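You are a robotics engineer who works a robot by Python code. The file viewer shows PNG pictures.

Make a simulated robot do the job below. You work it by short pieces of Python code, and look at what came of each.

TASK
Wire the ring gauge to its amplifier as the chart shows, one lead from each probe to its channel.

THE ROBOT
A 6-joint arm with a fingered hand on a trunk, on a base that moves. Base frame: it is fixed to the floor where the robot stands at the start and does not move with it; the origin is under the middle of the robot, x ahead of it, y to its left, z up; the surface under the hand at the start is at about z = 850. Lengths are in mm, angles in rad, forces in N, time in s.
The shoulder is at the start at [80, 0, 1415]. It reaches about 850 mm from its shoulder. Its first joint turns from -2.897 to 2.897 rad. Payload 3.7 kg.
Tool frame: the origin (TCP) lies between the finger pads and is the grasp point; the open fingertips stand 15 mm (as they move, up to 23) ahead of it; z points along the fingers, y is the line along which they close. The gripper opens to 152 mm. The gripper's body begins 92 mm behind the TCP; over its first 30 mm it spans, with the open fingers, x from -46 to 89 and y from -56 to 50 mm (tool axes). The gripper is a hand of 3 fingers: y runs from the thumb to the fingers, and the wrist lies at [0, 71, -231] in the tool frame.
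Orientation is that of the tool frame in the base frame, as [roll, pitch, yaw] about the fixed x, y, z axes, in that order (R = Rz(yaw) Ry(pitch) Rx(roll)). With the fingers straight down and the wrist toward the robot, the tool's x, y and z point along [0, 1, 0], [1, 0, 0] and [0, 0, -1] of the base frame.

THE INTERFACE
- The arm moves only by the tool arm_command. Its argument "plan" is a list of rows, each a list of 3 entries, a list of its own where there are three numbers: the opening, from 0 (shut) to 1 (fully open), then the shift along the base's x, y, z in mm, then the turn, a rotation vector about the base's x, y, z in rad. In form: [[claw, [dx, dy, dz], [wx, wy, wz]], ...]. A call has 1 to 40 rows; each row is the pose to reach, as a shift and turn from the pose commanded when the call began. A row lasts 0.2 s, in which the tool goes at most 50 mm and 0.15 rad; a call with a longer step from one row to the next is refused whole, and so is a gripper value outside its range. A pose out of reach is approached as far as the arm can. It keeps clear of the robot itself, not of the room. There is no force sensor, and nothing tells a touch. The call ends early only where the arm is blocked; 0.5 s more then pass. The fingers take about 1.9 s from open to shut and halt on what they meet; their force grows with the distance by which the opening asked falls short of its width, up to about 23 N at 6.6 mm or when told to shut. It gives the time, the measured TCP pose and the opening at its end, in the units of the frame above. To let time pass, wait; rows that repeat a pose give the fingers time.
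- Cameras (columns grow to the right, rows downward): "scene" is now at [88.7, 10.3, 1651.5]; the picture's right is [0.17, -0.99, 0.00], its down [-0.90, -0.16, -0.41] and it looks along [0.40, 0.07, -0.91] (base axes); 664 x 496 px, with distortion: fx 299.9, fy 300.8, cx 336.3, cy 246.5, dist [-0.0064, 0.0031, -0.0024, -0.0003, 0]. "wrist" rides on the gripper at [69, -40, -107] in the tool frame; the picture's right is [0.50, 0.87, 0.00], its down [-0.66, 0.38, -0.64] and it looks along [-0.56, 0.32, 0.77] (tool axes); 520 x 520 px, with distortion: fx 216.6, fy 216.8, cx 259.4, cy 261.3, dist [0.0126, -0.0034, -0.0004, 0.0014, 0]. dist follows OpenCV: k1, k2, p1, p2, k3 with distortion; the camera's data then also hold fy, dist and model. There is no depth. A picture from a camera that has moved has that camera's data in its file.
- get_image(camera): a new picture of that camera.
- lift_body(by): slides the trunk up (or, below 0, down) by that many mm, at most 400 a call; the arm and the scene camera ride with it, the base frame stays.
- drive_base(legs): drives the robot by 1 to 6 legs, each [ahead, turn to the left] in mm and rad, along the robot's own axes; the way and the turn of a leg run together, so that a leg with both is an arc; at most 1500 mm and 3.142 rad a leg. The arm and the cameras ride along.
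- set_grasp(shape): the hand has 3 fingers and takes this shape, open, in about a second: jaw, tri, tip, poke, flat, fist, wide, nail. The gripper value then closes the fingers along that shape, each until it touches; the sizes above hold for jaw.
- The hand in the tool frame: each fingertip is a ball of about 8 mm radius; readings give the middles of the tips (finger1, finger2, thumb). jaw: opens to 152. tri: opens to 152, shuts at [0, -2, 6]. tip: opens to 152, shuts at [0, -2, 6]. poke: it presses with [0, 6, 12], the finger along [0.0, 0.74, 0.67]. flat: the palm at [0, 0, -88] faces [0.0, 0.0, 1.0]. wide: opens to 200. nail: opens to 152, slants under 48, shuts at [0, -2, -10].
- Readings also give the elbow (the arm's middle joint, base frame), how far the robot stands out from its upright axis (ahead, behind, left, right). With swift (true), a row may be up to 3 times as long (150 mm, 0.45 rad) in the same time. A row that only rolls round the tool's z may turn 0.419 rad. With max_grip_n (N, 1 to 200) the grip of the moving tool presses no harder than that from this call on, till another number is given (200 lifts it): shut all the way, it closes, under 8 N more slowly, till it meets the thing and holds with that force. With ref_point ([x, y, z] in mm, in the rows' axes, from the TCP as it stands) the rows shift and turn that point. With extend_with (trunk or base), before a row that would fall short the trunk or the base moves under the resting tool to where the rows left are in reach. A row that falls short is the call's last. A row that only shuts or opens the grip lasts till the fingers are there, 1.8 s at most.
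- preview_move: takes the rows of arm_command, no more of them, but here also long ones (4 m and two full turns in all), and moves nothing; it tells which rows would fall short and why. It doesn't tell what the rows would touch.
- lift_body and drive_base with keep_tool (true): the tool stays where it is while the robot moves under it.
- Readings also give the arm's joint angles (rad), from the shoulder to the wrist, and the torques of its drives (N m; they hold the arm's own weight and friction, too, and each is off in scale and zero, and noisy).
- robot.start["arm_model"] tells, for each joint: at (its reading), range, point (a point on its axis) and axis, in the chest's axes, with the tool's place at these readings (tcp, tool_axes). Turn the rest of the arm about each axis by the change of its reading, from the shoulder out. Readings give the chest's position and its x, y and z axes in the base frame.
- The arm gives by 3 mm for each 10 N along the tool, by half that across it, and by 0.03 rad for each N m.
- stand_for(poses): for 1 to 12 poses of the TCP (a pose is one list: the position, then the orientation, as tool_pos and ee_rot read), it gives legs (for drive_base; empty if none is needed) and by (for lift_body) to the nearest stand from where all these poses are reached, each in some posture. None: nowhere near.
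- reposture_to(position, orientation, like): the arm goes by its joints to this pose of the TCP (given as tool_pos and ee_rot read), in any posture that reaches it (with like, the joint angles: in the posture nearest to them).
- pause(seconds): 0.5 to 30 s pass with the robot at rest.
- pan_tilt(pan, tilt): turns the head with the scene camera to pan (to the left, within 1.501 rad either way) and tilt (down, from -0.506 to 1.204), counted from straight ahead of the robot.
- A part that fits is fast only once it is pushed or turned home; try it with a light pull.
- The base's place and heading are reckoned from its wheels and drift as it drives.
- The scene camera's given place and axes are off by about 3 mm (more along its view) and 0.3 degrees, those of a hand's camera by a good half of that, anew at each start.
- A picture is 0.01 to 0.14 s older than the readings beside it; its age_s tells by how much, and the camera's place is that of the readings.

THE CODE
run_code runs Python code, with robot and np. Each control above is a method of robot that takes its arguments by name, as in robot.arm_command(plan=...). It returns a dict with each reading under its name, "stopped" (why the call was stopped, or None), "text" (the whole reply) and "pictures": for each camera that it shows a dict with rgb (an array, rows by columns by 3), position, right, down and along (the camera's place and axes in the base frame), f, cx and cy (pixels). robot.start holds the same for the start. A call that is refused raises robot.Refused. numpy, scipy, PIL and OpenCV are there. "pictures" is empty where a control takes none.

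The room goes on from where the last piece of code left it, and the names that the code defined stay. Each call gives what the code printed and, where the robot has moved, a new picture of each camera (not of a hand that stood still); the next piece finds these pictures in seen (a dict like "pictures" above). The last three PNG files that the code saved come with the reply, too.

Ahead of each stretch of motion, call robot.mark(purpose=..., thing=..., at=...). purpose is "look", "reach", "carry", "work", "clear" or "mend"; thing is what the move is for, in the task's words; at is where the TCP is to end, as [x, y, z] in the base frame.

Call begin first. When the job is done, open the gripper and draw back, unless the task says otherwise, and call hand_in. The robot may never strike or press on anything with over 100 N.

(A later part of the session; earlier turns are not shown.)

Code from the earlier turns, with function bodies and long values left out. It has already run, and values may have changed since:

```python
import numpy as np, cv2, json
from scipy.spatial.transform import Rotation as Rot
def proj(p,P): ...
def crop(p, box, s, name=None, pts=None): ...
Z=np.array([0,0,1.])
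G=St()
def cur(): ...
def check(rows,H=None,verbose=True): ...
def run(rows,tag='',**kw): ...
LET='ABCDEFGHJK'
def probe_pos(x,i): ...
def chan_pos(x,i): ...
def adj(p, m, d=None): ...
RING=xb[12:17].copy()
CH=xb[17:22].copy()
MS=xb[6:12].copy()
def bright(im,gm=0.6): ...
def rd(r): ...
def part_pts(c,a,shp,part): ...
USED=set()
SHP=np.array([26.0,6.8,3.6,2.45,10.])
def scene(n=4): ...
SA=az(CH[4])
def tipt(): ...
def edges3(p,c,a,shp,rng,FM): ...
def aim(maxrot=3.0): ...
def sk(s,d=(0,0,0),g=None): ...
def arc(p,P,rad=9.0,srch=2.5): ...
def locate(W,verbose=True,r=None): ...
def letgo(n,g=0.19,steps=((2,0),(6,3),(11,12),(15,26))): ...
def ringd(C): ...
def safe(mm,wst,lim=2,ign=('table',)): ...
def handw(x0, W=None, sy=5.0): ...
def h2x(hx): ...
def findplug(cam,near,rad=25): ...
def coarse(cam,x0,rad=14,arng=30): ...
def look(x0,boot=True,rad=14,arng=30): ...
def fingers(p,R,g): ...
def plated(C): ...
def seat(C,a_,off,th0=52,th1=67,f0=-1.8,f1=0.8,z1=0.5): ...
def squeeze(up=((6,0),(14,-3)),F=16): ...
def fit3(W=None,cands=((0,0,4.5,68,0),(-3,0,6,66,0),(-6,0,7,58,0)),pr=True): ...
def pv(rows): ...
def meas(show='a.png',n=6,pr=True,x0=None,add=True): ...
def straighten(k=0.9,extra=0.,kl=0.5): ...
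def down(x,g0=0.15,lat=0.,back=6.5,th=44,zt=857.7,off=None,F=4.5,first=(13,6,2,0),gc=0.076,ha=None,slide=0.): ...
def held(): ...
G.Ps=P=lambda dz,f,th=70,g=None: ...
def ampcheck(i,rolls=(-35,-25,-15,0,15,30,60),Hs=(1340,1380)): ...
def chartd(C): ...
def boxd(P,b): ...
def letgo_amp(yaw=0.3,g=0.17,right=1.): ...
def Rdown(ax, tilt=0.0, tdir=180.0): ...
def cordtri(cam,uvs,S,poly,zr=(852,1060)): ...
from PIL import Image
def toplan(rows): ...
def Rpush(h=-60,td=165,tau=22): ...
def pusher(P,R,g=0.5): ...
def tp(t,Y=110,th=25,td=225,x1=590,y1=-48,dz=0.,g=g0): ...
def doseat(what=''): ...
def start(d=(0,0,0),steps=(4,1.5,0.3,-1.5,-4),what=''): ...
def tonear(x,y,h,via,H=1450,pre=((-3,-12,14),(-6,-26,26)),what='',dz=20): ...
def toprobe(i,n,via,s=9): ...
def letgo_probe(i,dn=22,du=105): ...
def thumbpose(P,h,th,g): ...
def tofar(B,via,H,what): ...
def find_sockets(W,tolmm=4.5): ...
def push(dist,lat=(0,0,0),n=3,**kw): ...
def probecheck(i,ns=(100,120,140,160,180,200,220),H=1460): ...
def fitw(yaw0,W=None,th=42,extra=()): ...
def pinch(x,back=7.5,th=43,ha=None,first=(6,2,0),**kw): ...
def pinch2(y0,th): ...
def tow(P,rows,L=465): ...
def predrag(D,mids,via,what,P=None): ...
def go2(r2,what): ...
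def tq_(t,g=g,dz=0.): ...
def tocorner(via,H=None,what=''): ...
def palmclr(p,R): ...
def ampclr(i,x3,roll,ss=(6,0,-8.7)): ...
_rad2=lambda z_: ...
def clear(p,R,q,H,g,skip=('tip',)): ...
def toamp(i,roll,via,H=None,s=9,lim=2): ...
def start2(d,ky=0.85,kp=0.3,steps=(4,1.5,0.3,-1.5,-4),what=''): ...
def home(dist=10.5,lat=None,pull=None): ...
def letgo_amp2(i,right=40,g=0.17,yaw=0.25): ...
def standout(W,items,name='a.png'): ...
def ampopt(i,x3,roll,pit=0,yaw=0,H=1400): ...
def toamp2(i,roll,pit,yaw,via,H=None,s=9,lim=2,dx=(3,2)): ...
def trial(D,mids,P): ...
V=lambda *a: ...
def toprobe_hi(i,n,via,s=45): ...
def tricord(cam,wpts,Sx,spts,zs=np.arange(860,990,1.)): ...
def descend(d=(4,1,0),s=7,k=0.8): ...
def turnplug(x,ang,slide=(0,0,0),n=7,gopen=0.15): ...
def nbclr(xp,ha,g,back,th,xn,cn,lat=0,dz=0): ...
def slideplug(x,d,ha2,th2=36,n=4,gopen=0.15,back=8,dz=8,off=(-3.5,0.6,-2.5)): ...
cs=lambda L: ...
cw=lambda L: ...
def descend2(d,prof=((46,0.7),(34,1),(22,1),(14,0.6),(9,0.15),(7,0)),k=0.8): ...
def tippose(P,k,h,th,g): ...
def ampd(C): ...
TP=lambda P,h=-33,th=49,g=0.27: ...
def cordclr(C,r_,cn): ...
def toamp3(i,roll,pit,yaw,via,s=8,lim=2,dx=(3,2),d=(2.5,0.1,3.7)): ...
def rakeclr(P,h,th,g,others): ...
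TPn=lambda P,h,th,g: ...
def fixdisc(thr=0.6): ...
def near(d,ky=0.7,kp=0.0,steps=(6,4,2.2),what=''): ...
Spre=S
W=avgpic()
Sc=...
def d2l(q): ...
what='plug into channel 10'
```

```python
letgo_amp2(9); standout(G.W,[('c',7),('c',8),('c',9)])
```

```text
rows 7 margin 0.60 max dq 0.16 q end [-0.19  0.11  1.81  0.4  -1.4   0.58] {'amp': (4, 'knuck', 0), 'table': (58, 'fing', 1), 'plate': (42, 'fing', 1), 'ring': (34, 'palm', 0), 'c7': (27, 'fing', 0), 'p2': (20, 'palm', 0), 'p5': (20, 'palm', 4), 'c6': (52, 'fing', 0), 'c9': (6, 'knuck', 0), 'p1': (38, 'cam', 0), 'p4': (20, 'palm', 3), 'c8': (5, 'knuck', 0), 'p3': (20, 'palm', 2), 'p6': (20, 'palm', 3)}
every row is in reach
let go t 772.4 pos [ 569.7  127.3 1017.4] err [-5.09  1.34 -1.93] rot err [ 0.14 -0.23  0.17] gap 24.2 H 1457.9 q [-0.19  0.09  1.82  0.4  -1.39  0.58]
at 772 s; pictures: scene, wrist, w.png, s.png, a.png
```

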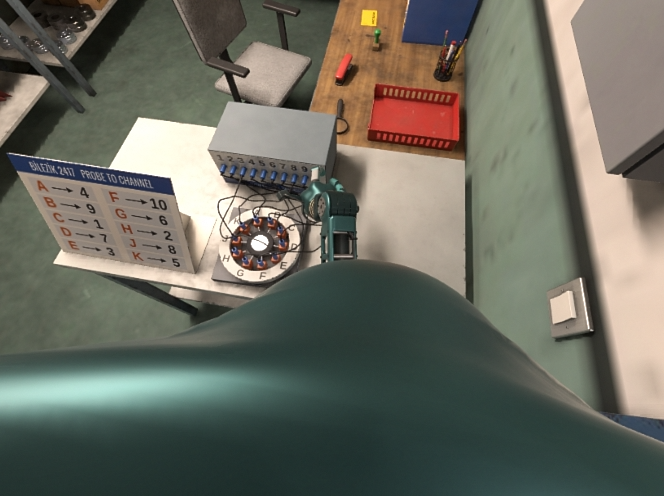

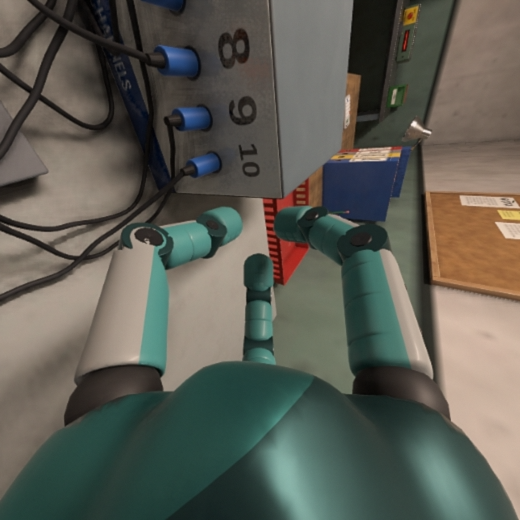

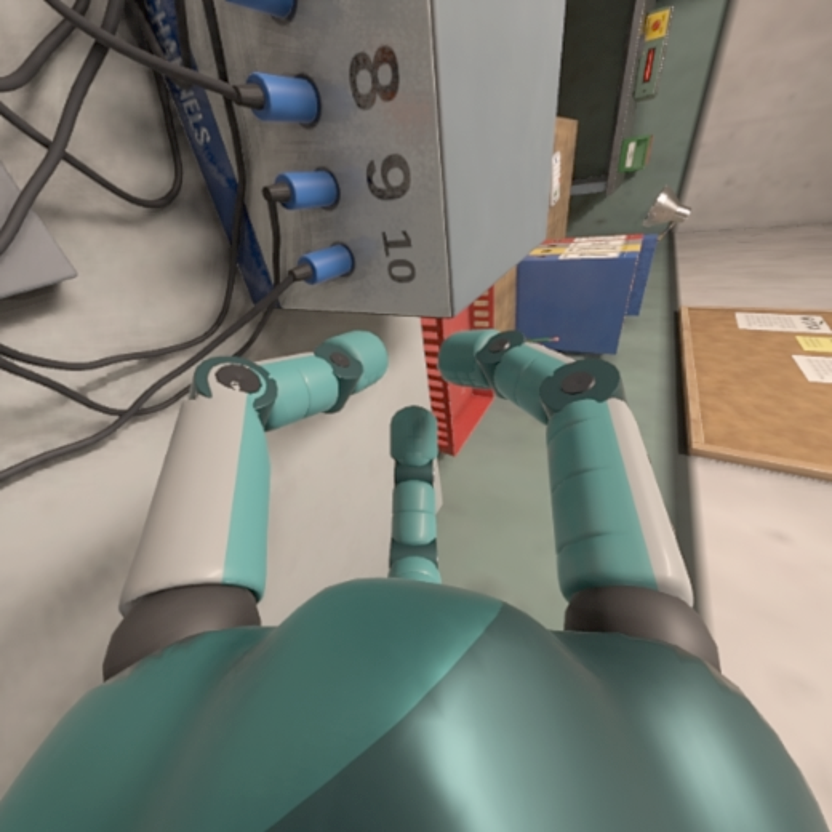

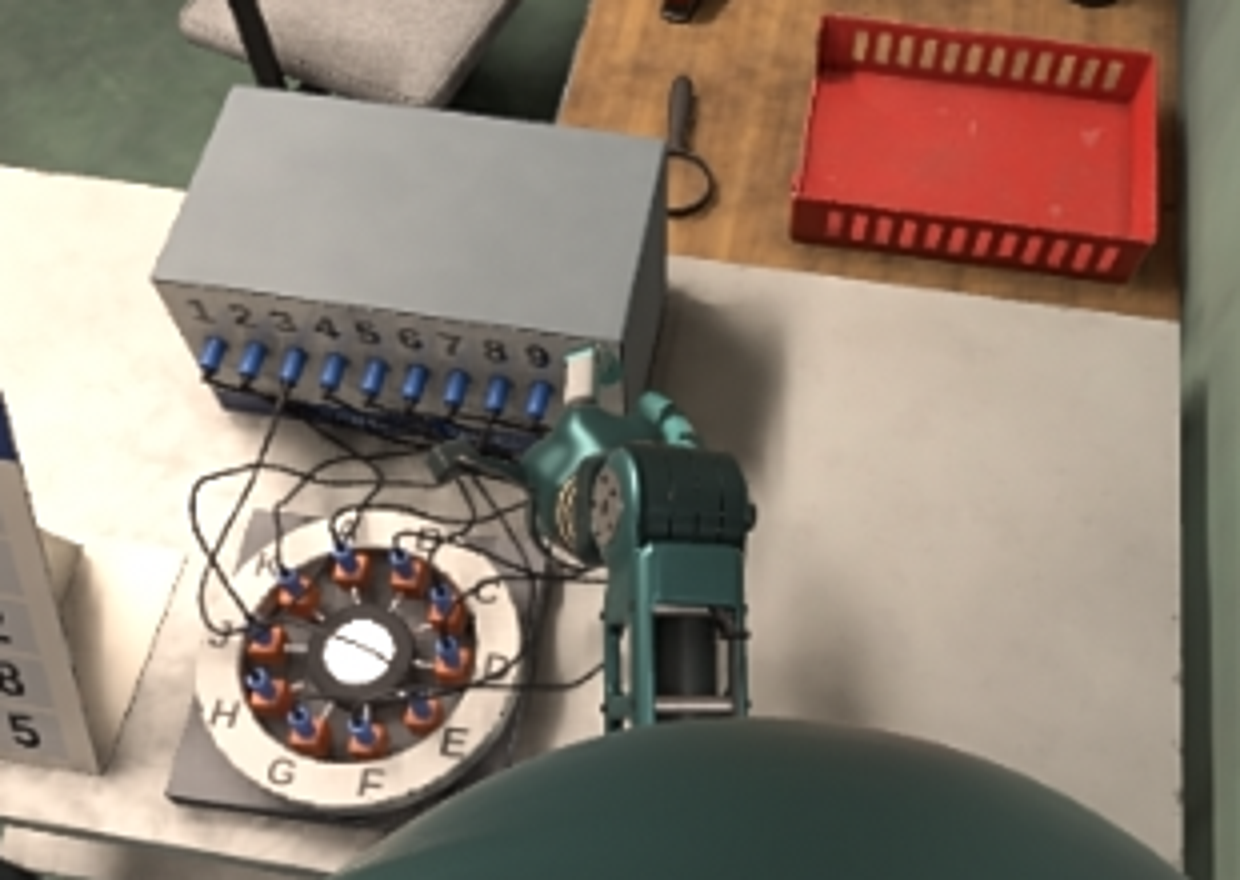

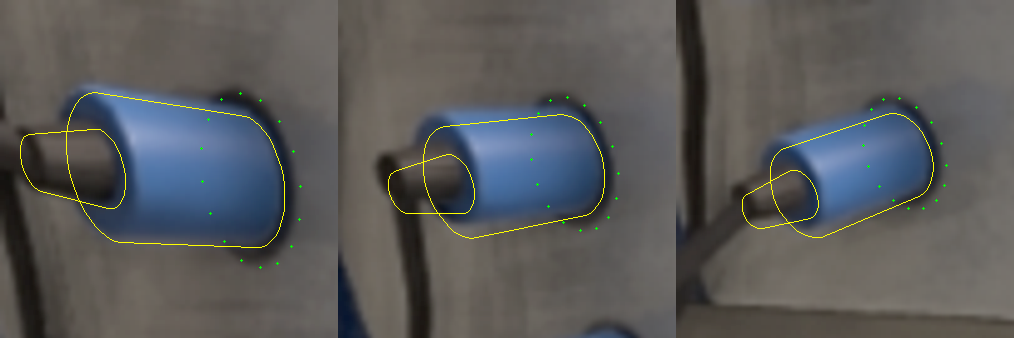

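```python
p,R,g=cur(); rows=[]
ts=np.cumsum([.5,.9,1,1,1,1,1,.8,.4]); ts/=ts[-1]
for t in ts:
    rows.append((p+np.array([-45*min(1,1.5*t),-175*t,55*np.sin(t*np.pi/2)]),Rot.from_rotvec([0,0,0.15*t]).as_matrix()@R,g+(1-g)*max(0,(t-0.1)/0.9)))
mm,dq,wst=check(rows); safe(mm,wst); assert pv(rows)
robot.mark(purpose='clear',thing='wired ring gauge and amplifier',at=[float(v) for v in rows[-1][0]])
r=run(rows,'clear'); rd(r)
S=scene(); crop(S,(195,150,355,295),8,'s.png')
crop(S,(0,140,210,285),5,'c.png')
```

```text
rows 9 margin 0.06 max dq 0.09 q end [ 0.44  0.14  1.99  0.7  -1.95  0.09] {'amp': (51, 'knuck', 0)}
every row is in reach
clear t 774.6 pos [ 527.3  -48.1 1071.8] err [-2.49  0.94 -2.53] rot err [0.11 0.13 0.17] gap 99.2 H 1457.9 q [ 0.45  0.13  1.99  0.7  -1.95  0.09]
   tips [[57.2, -0.5, 7.0], [-28.0, 48.9, 6.9], [-29.0, -50.3, 7.5]] pinch 99.3 gap 99.2 tq [-0.06, 7.16, 2.06, 3.84, 0.75, 0.76, 0.09]
at 775 s; pictures: scene, wrist, s.png, c.png
```

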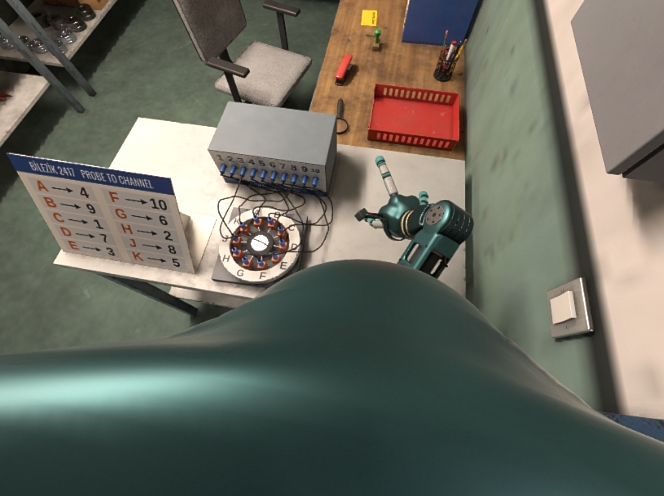

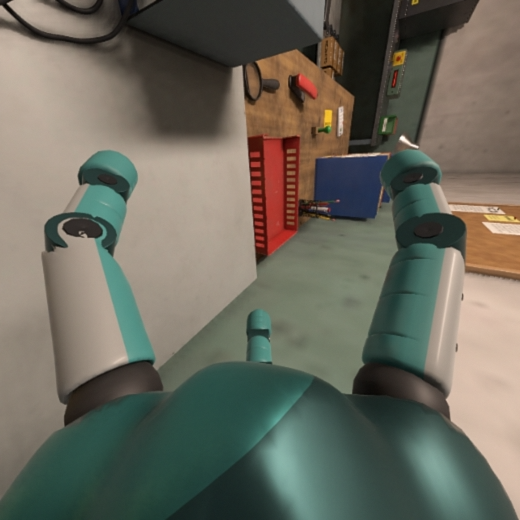

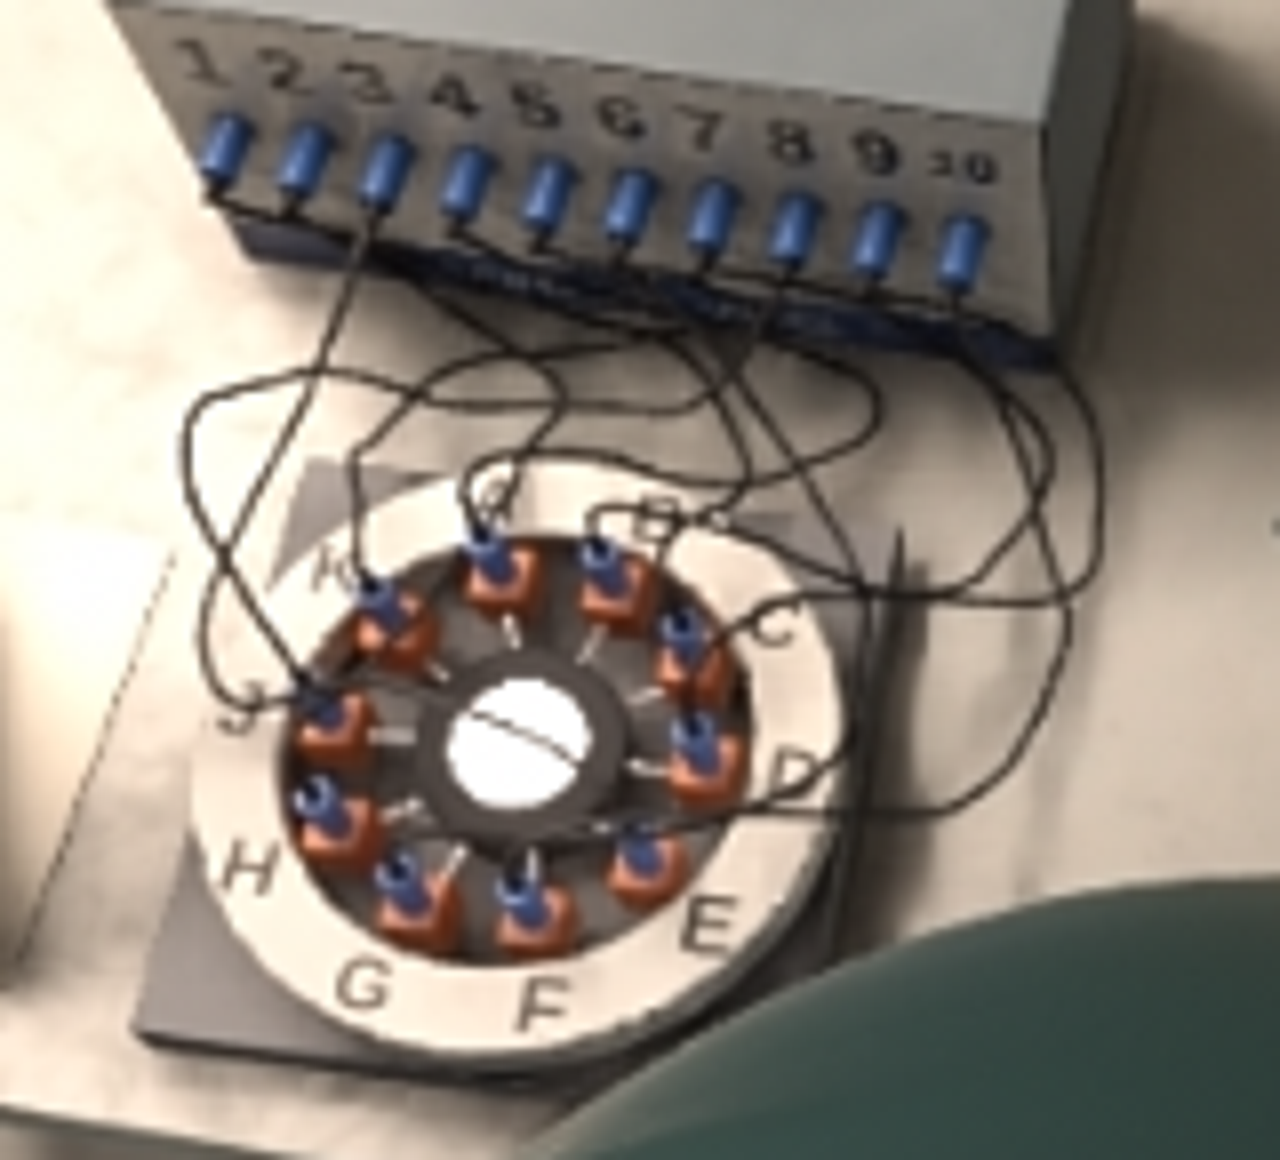

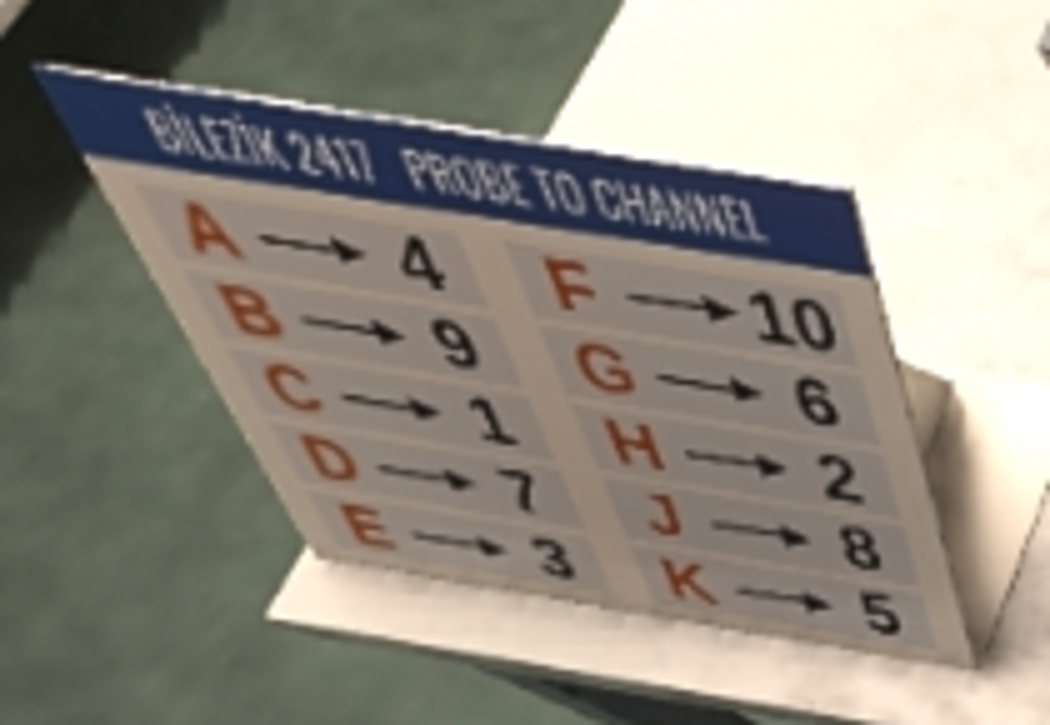

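```python
S=scene(); cam=Sc if False else S
try: cam=adj(S,MS)
except Exception as e: print(e)
rowsi=[]
for kd in 'pc':
    ims=[]
    for j in range(10):
        P_,ax=(probe_pos(RING,j),-Z) if kd=='p' else (chan_pos(CH,j),SA)
        uv=proj(cam,P_-ax*14); h=10; box=(int(uv[0])-h,int(uv[1])-h,int(uv[0])+h,int(uv[1])+h); s=12
        im=bright(crop(cam,box,s),0.8).copy()[:240,:240]; T=lambda q:np.round((np.atleast_2d(q)-box[:2]+.5)*s-.5).astype(np.int32)
        for k in range(2): cv2.polylines(im,[cv2.convexHull(T(proj(cam,part_pts(P_-ax*13,ax,SHP,k))))],True,(255,255,0),1)
        cv2.putText(im,LET[j] if kd=='p' else str(j+1),(5,22),0,0.8,(0,255,0),2)
        ims.append(im)
    rowsi+= [np.hstack(ims[:5]),np.hstack(ims[5:])]
Image.fromarray(np.vstack(rowsi)).save('a.png')
S0=robot.start['pictures']['scene']; print(S0['position'],S['position'],S0['along'],S['along'])
Image.fromarray(np.hstack([S0['rgb'],np.clip(S['rgb'],0,255).astype(np.uint8)])).save('b.png')
print(sorted(USED))
```

```text
[  88.7   10.3 1651.5] [  89.82    7.85 1687.04] [ 0.4   0.07 -0.91] [ 0.4   0.07 -0.91]
[('c', 0), ('c', 1), ('c', 2), ('c', 3), ('c', 4), ('c', 5), ('c', 6), ('c', 7), ('c', 8), ('c', 9), ('p', 0), ('p', 1), ('p', 2), ('p', 3), ('p', 4), ('p', 5), ('p', 6), ('p', 7), ('p', 8), ('p', 9)]
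at 775 s; pictures: a.png, b.png
```

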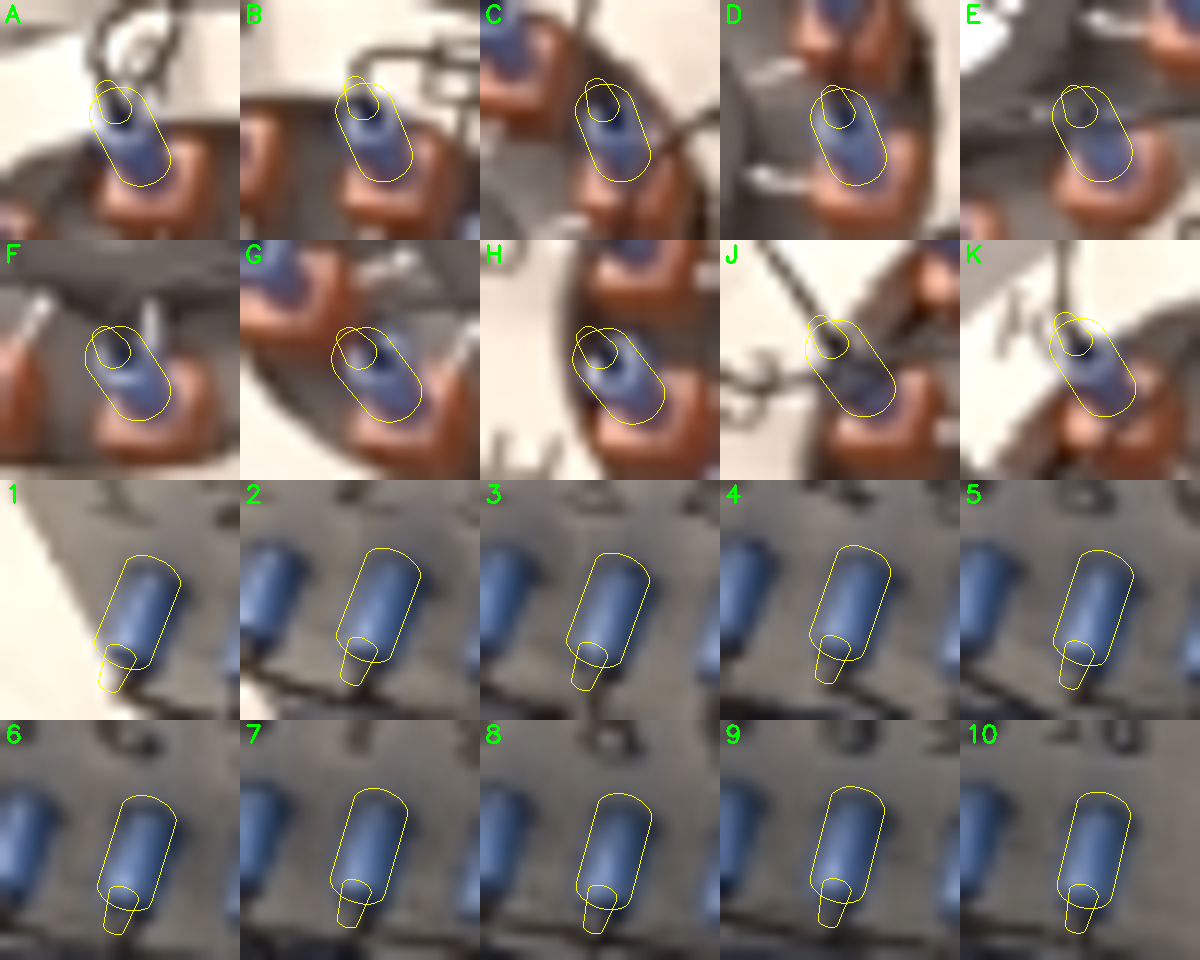

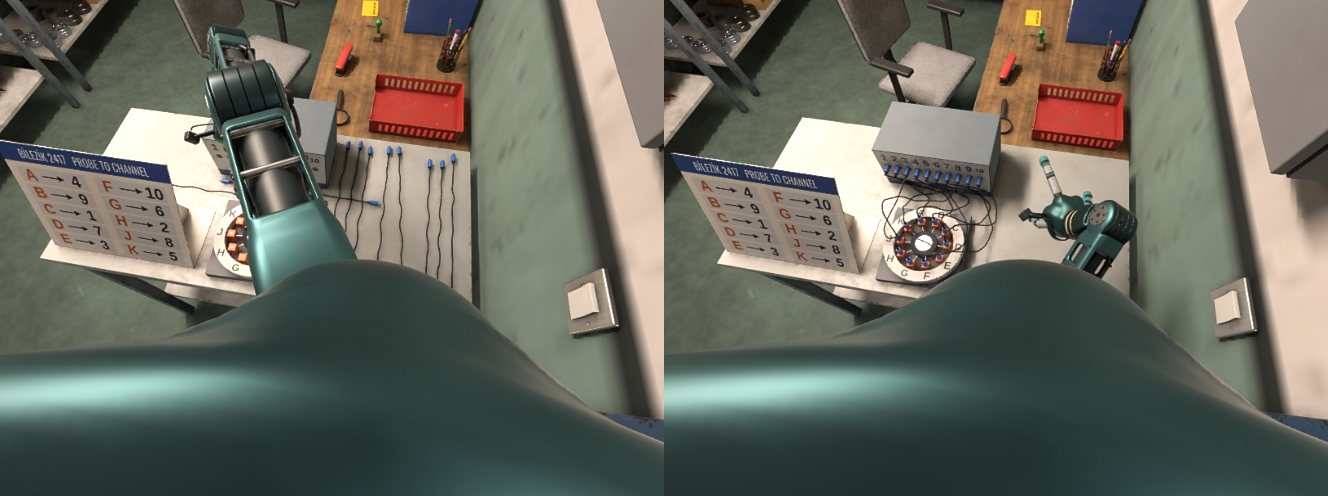

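```python
found=[]
def scan(name,o,d=0):
    if isinstance(o,dict) and 'rgb' in o and 'position' in o: found.append((name,o)); return
    if d>2: return
    if isinstance(o,dict):
        for k,v in list(o.items())[:50]: scan(name+'[%r]'%(k,),v,d+1)
    elif isinstance(o,(list,tuple)) and len(o)<100:
        for k,v in enumerate(o): scan(name+'[%d]'%k,v,d+1)
for k,v in list(globals().items()):
    if not k.startswith('_') and k not in('found',): scan(k,v)
for k,v in vars(G).items(): scan('G.'+k,v)
for n_,o in found: print(n_,o['rgb'].shape,np.round(o['position']))
cam=adj(S,MS); crop(cam,(226,240,272,274),28,'a.png')
for j in range(10): print(LET[j],np.round(probe_pos(RING,j),1))
```

```text
seen['scene'] (496, 664, 3) [  89.   10. 1695.]
seen['wrist'] (520, 520, 3) [ 422.    6. 1136.]
S0 (496, 664, 3) [  89.   10. 1652.]
W0 (520, 520, 3) [ 482.  364. 1172.]
a['pictures']['wrist'] (520, 520, 3) [594. 183. 991.]
b['pictures']['scene'] (496, 664, 3) [  89.   10. 1578.]
LOG[0][2]['scene'] (496, 664, 3) [  89.   10. 1652.]
LOG[0][2]['wrist'] (520, 520, 3) [ 482.  364. 1172.]
LOG[1][2]['wrist'] (520, 520, 3) [ 517.  357. 1159.]
LOG[1][2]['scene'] (496, 664, 3) [  89.   10. 1652.]
LOG[2][2]['wrist'] (520, 520, 3) [ 588.   90. 1198.]
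LOG[2][2]['scene'] (496, 664, 3) [  89.   10. 1651.]
LOG[3][2]['wrist'] (520, 520, 3) [ 657.   44. 1038.]
LOG[3][2]['scene'] (496, 664, 3) [  89.   10. 1576.]
LOG[4][2]['wrist'] (520, 520, 3) [669.  36. 986.]
LOG[4][2]['scene'] (496, 664, 3) [  89.   10. 1576.]
LOG[5][2]['wrist'] (520, 520, 3) [671.  36. 975.]
W1 (520, 520, 3) [ 517.  357. 1159.]
S1 (496, 664, 3) [  89.   10. 1652.]
WT_ (520, 520, 3) [  70.  -40. -108.]
W2 (520, 520, 3) [ 588.   90. 1198.]
S2 (496, 664, 3) [  89.   10. 1651.]
pics['wrist'] (520, 520, 3) [669.  36. 986.]
pics['scene'] (496, 664, 3) [  89.   10. 1576.]
W3 (520, 520, 3) [ 657.   44. 1038.]
S3 (496, 664, 3) [  89.   10. 1576.]
VIEWS['W0'] (520, 520, 3) [ 482.  364. 1172.]
VIEWS['W1'] (520, 520, 3) [ 517.  357. 1159.]
VIEWS['W2'] (520, 520, 3) [ 588.   90. 1198.]
VIEWS['W3'] (520, 520, 3) [ 657.   44. 1038.]
VIEWS['S0'] (496, 664, 3) [  89.   10. 1652.]
VIEWS['S2'] (496, 664, 3) [  89.   10. 1651.]
VIEWS['S3'] (496, 664, 3) [  89.   10. 1576.]
VIEWS['S4'] (496, 664, 3) [  89.   10. 1695.]
VIEWS['W5'] (520, 520, 3) [ 485.  264. 1067.]
VIEWS['S5'] (496, 664, 3) [  89.   10. 1695.]
VIEWS['W4'] (520, 520, 3) [669.  36. 986.]
VIEWS['W6'] (520, 520, 3) [671.  36. 975.]
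VIEWS['W9'] (520, 520, 3) [669.  34. 975.]
VIEWS['Wf'] (520, 520, 3) [ 513.  265. 1059.]
VIEWS['Wg'] (520, 520, 3) [ 538.  268. 1049.]
VIEWS['Wk'] (520, 520, 3) [ 530.  268. 1072.]
VIEWS['Wl'] (520, 520, 3) [ 504.  271. 1002.]
VIEWS['Wo'] (520, 520, 3) [ 552.  266. 1062.]
VIEWS['Wq'] (520, 520, 3) [ 560.  267. 1060.]
VIEWS['Wr'] (520, 520, 3) [524. 262. 977.]
VIEWS['Ws'] (520, 520, 3) [ 448. -120. 1025.]
VIEWS['Wt'] (520, 520, 3) [ 401. -124.  974.]
VIEWS['Ww'] (520, 520, 3) [ 366. -124.  981.]
VB['S0'] (496, 664, 3) [  90.    8. 1643.]
VB['S2'] (496, 664, 3) [  90.    8. 1643.]
VB['S3'] (496, 664, 3) [  91.    8. 1569.]
VB['S4'] (496, 664, 3) [  90.    8. 1687.]
VB['S5'] (496, 664, 3) [  90.    8. 1687.]
VB['W0'] (520, 520, 3) [ 483.  365. 1176.]
VB['W1'] (520, 520, 3) [ 516.  358. 1162.]
VB['W2'] (520, 520, 3) [ 589.   91. 1201.]
VB['W4'] (520, 520, 3) [669.  38. 990.]
VB['W5'] (520, 520, 3) [ 483.  263. 1072.]
VB['Wf'] (520, 520, 3) [ 511.  265. 1061.]
VB['Wg'] (520, 520, 3) [ 536.  268. 1051.]
VB['Wk'] (520, 520, 3) [ 527.  267. 1075.]
VB['Wl'] (520, 520, 3) [ 500.  270. 1003.]
VB['Wo'] (520, 520, 3) [ 551.  266. 1065.]
VB['Wq'] (520, 520, 3) [ 558.  267. 1065.]
VB['Wr'] (520, 520, 3) [523. 262. 979.]
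VB['Ws'] (520, 520, 3) [ 450. -119. 1029.]
VB['Wt'] (520, 520, 3) [ 403. -124.  977.]
VB['Ww'] (520, 520, 3) [ 368. -124.  985.]
VB['Wc1'] (520, 520, 3) [ 536.  151. 1138.]
VB['Wn'] (520, 520, 3) [ 502.  504. 1047.]
W4 (520, 520, 3) [669.  36. 986.]
S4 (496, 664, 3) [  89.   10. 1576.]
W5 (520, 520, 3) [671.  36. 975.]
W6 (520, 520, 3) [670.  38. 972.]
W7 (520, 520, 3) [ 657.   20. 1023.]
S7 (496, 664, 3) [  89.   10. 1576.]
W (520, 520, 3) [ 366.  160. 1124.]
W8 (520, 520, 3) [ 658.   19. 1023.]
S8 (496, 664, 3) [  89.   10. 1576.]
W9 (520, 520, 3) [669.  34. 975.]
Wa (520, 520, 3) [195. 131. 970.]
Wb (520, 520, 3) [ 442.  132. 1016.]
Wc (520, 520, 3) [ 531.  148. 1131.]
Sc (496, 664, 3) [  91.    6. 1679.]
Wd (520, 520, 3) [ 446. -119. 1266.]
Sd (496, 664, 3) [  89.   10. 1695.]
We (520, 520, 3) [ 485.  264. 1067.]
Se (496, 664, 3) [  89.   10. 1695.]
Wf (520, 520, 3) [ 513.  265. 1059.]
S (496, 664, 3) [  90.    8. 1687.]
Wg (520, 520, 3) [ 538.  268. 1049.]
cam (496, 664, 3) [  91.    6. 1679.]
Wh (520, 520, 3) [ 547.  268. 1052.]
Sh (496, 664, 3) [  88.   10. 1696.]
Wi (520, 520, 3) [ 548.  268. 1058.]
Wj (520, 520, 3) [584. 230. 990.]
Sj (496, 664, 3) [  89.   10. 1695.]
Wk (520, 520, 3) [ 530.  268. 1072.]
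Wl (520, 520, 3) [ 504.  271. 1002.]
camk (520, 520, 3) [ 528.  267. 1074.]
caml (520, 520, 3) [ 500.  270. 1002.]
Wm (520, 520, 3) [ 505.  270. 1000.]
Wn (520, 520, 3) [ 505.  505. 1044.]
Wo (520, 520, 3) [ 552.  266. 1062.]
Wp (520, 520, 3) [ 560.  267. 1060.]
Wq (520, 520, 3) [ 560.  267. 1060.]
Sq (496, 664, 3) [  89.   10. 1695.]
Wr (520, 520, 3) [524. 262. 977.]
cam2 (520, 520, 3) [ 402. -125.  977.]
Ws (520, 520, 3) [ 448. -120. 1025.]
Ss (496, 664, 3) [  89.   10. 1695.]
Wt (520, 520, 3) [ 401. -124.  974.]
steps[0] (520, 520, 3) [ 402. -122.  971.]
steps[1] (520, 520, 3) [ 402. -122.  970.]
steps[2] (520, 520, 3) [ 402. -122.  970.]
Wu (520, 520, 3) [ 404. -122.  967.]
Wv (520, 520, 3) [ 402. -122.  975.]
Ww (520, 520, 3) [ 366. -124.  981.]
Wx (520, 520, 3) [ 399. -119.  985.]
W_ (520, 520, 3) [ 447.  137. 1008.]
Wpre (520, 520, 3) [ 208. -271. 1042.]
Spre (496, 664, 3) [  90.    8. 1687.]
G.W (520, 520, 3) [ 474.  196. 1081.]
G.cam (520, 520, 3) [514. 261. 984.]
G.Sc (496, 664, 3) [  90.    8. 1687.]
G.Wp (520, 520, 3) [547.  34. 974.]
G.Ssc (496, 664, 3) [  90.    8. 1687.]
A [479.1 318.6 896.6]
B [480.8 275.5 896.6]
C [456.9 239.6 896.6]
D [416.4 224.6 896.6]
E [374.9 236.2 896.6]
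F [348.1 270.1 896.6]
G [346.4 313.2 896.6]
H [370.3 349.1 896.6]
J [410.8 364.1 896.6]
K [452.3 352.4 896.6]
at 775 s; pictures: a.png
```

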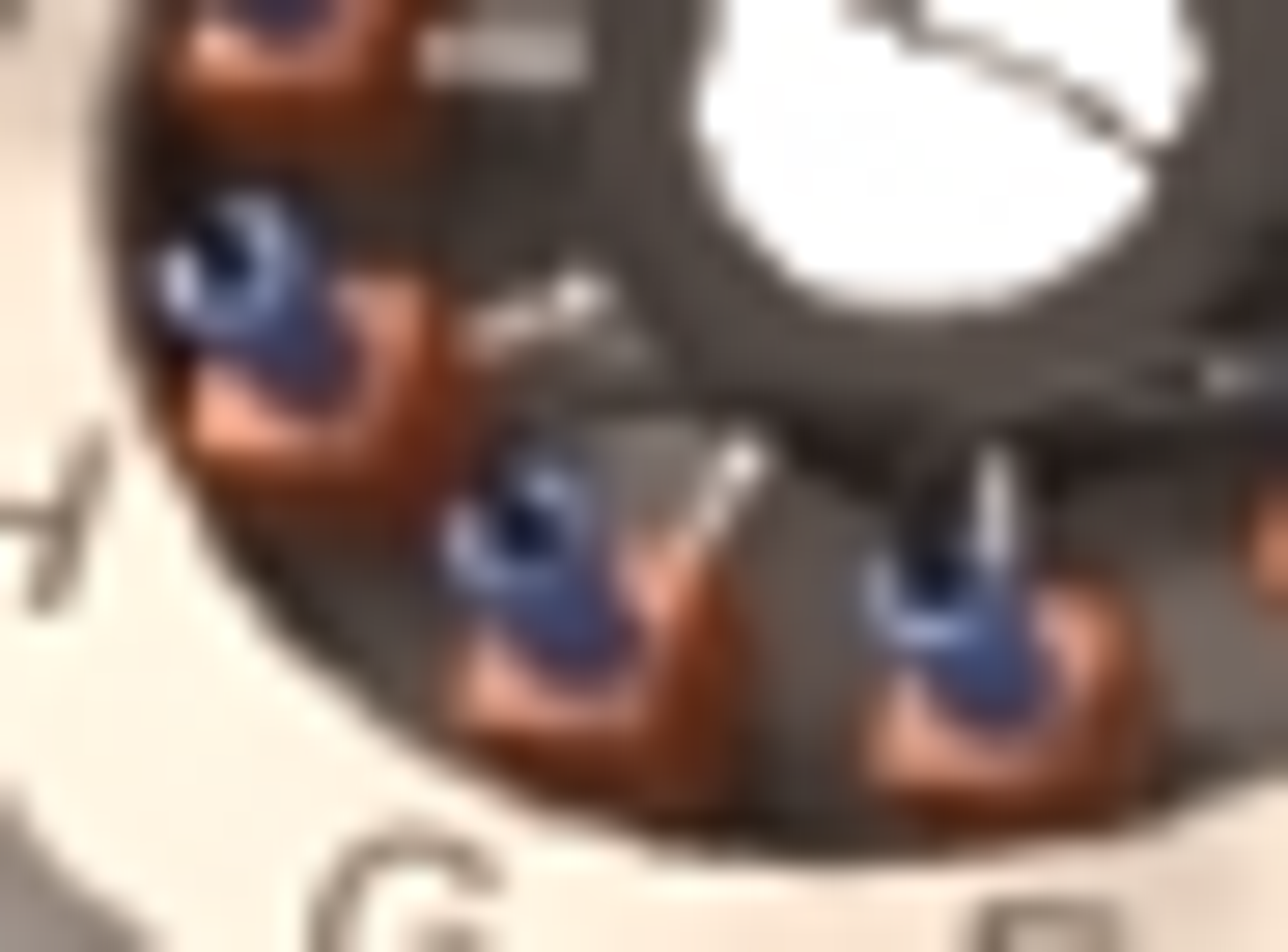

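```python
cam=S; rowsi=[]
for kd in 'pc':
    ims=[]
    for j in range(10):
        P_,ax=(probe_pos(RING,j),-Z) if kd=='p' else (chan_pos(CH,j),SA)
        uv=proj(cam,P_-ax*14); h=10; box=(int(uv[0])-h,int(uv[1])-h,int(uv[0])+h,int(uv[1])+h); s=12
        im=bright(crop(cam,box,s),0.8).copy()[:240,:240]; T=lambda q:np.round((np.atleast_2d(q)-box[:2]+.5)*s-.5).astype(np.int32)
        for k in range(2): cv2.polylines(im,[cv2.convexHull(T(proj(cam,part_pts(P_-ax*13,ax,SHP,k))))],True,(255,255,0),1)
        cv2.putText(im,LET[j] if kd=='p' else str(j+1),(5,22),0,0.8,(0,255,0),2)
        ims.append(im)
    rowsi+= [np.hstack(ims[:5]),np.hstack(ims[5:])]
Image.fromarray(np.vstack(rowsi)).save('a.png')
Image.fromarray(bright(crop(W,(0,0,520,520),2),0.7)).save('w.png')
Image.fromarray(np.hstack([crop(Spre,(220,205,305,285),7),crop(S,(220,205,305,285),7)])).save('b.png')
```

```text
at 775 s; pictures: a.png, w.png, b.png
```

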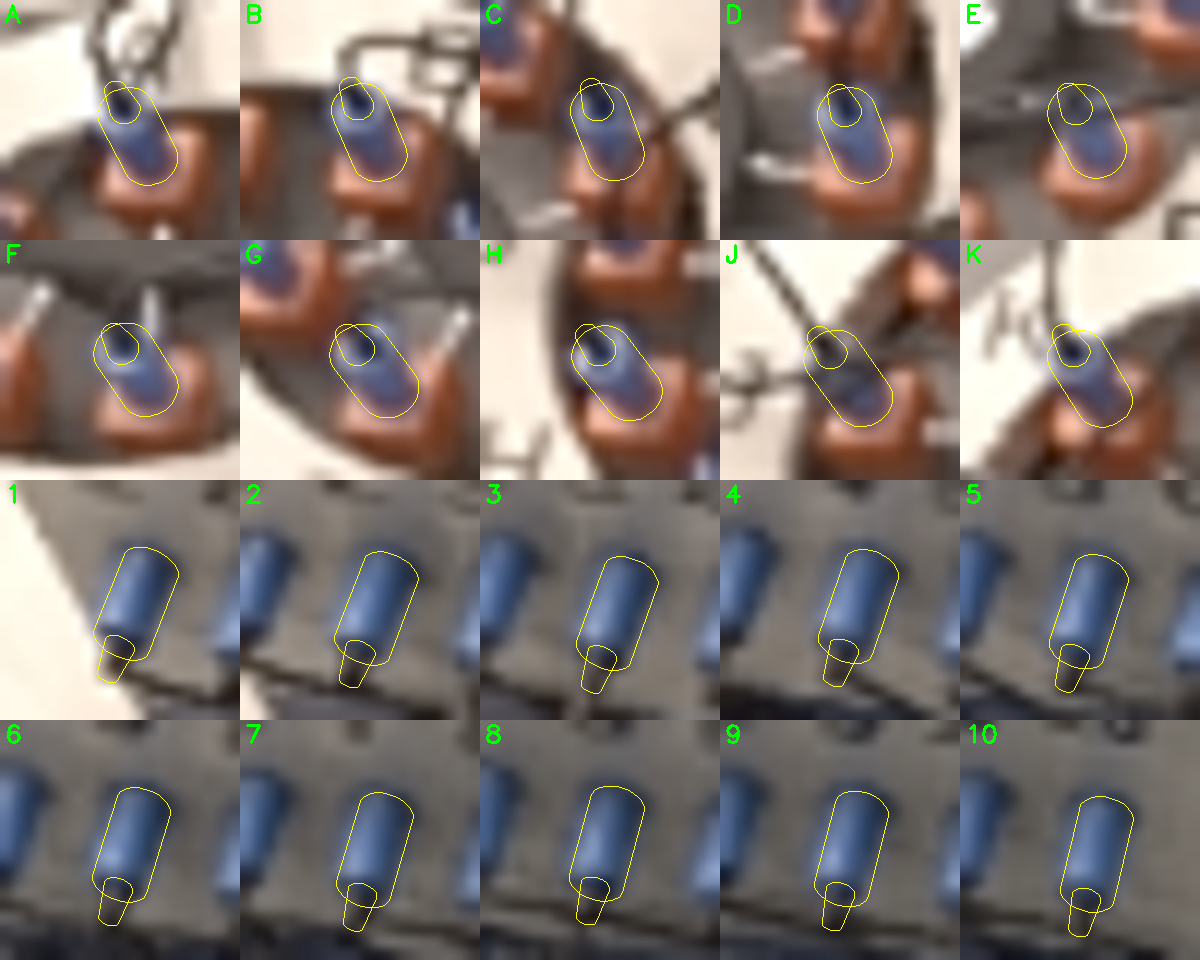

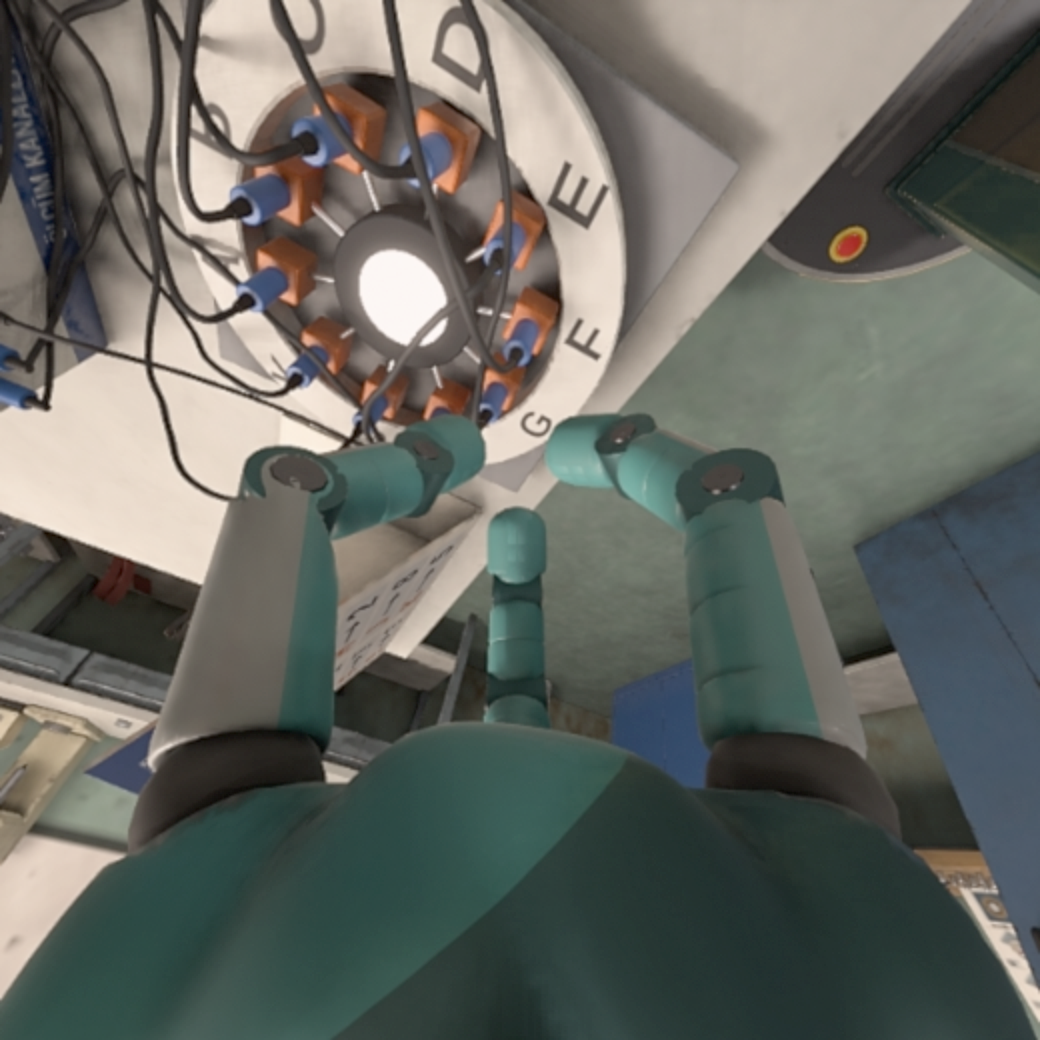

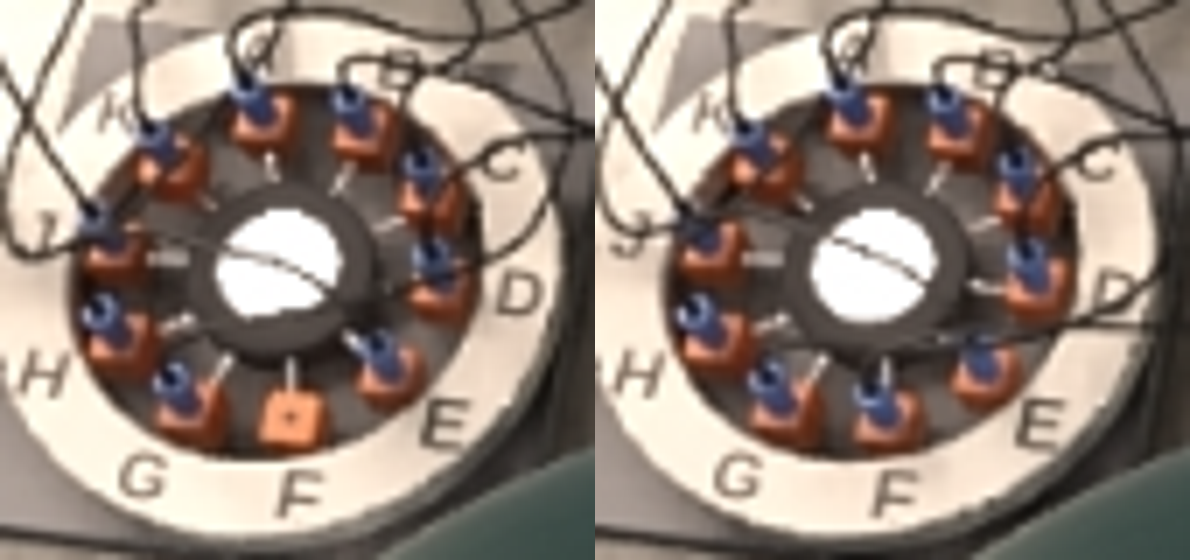

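Request:
hand_in()

```text
Handed in.
```

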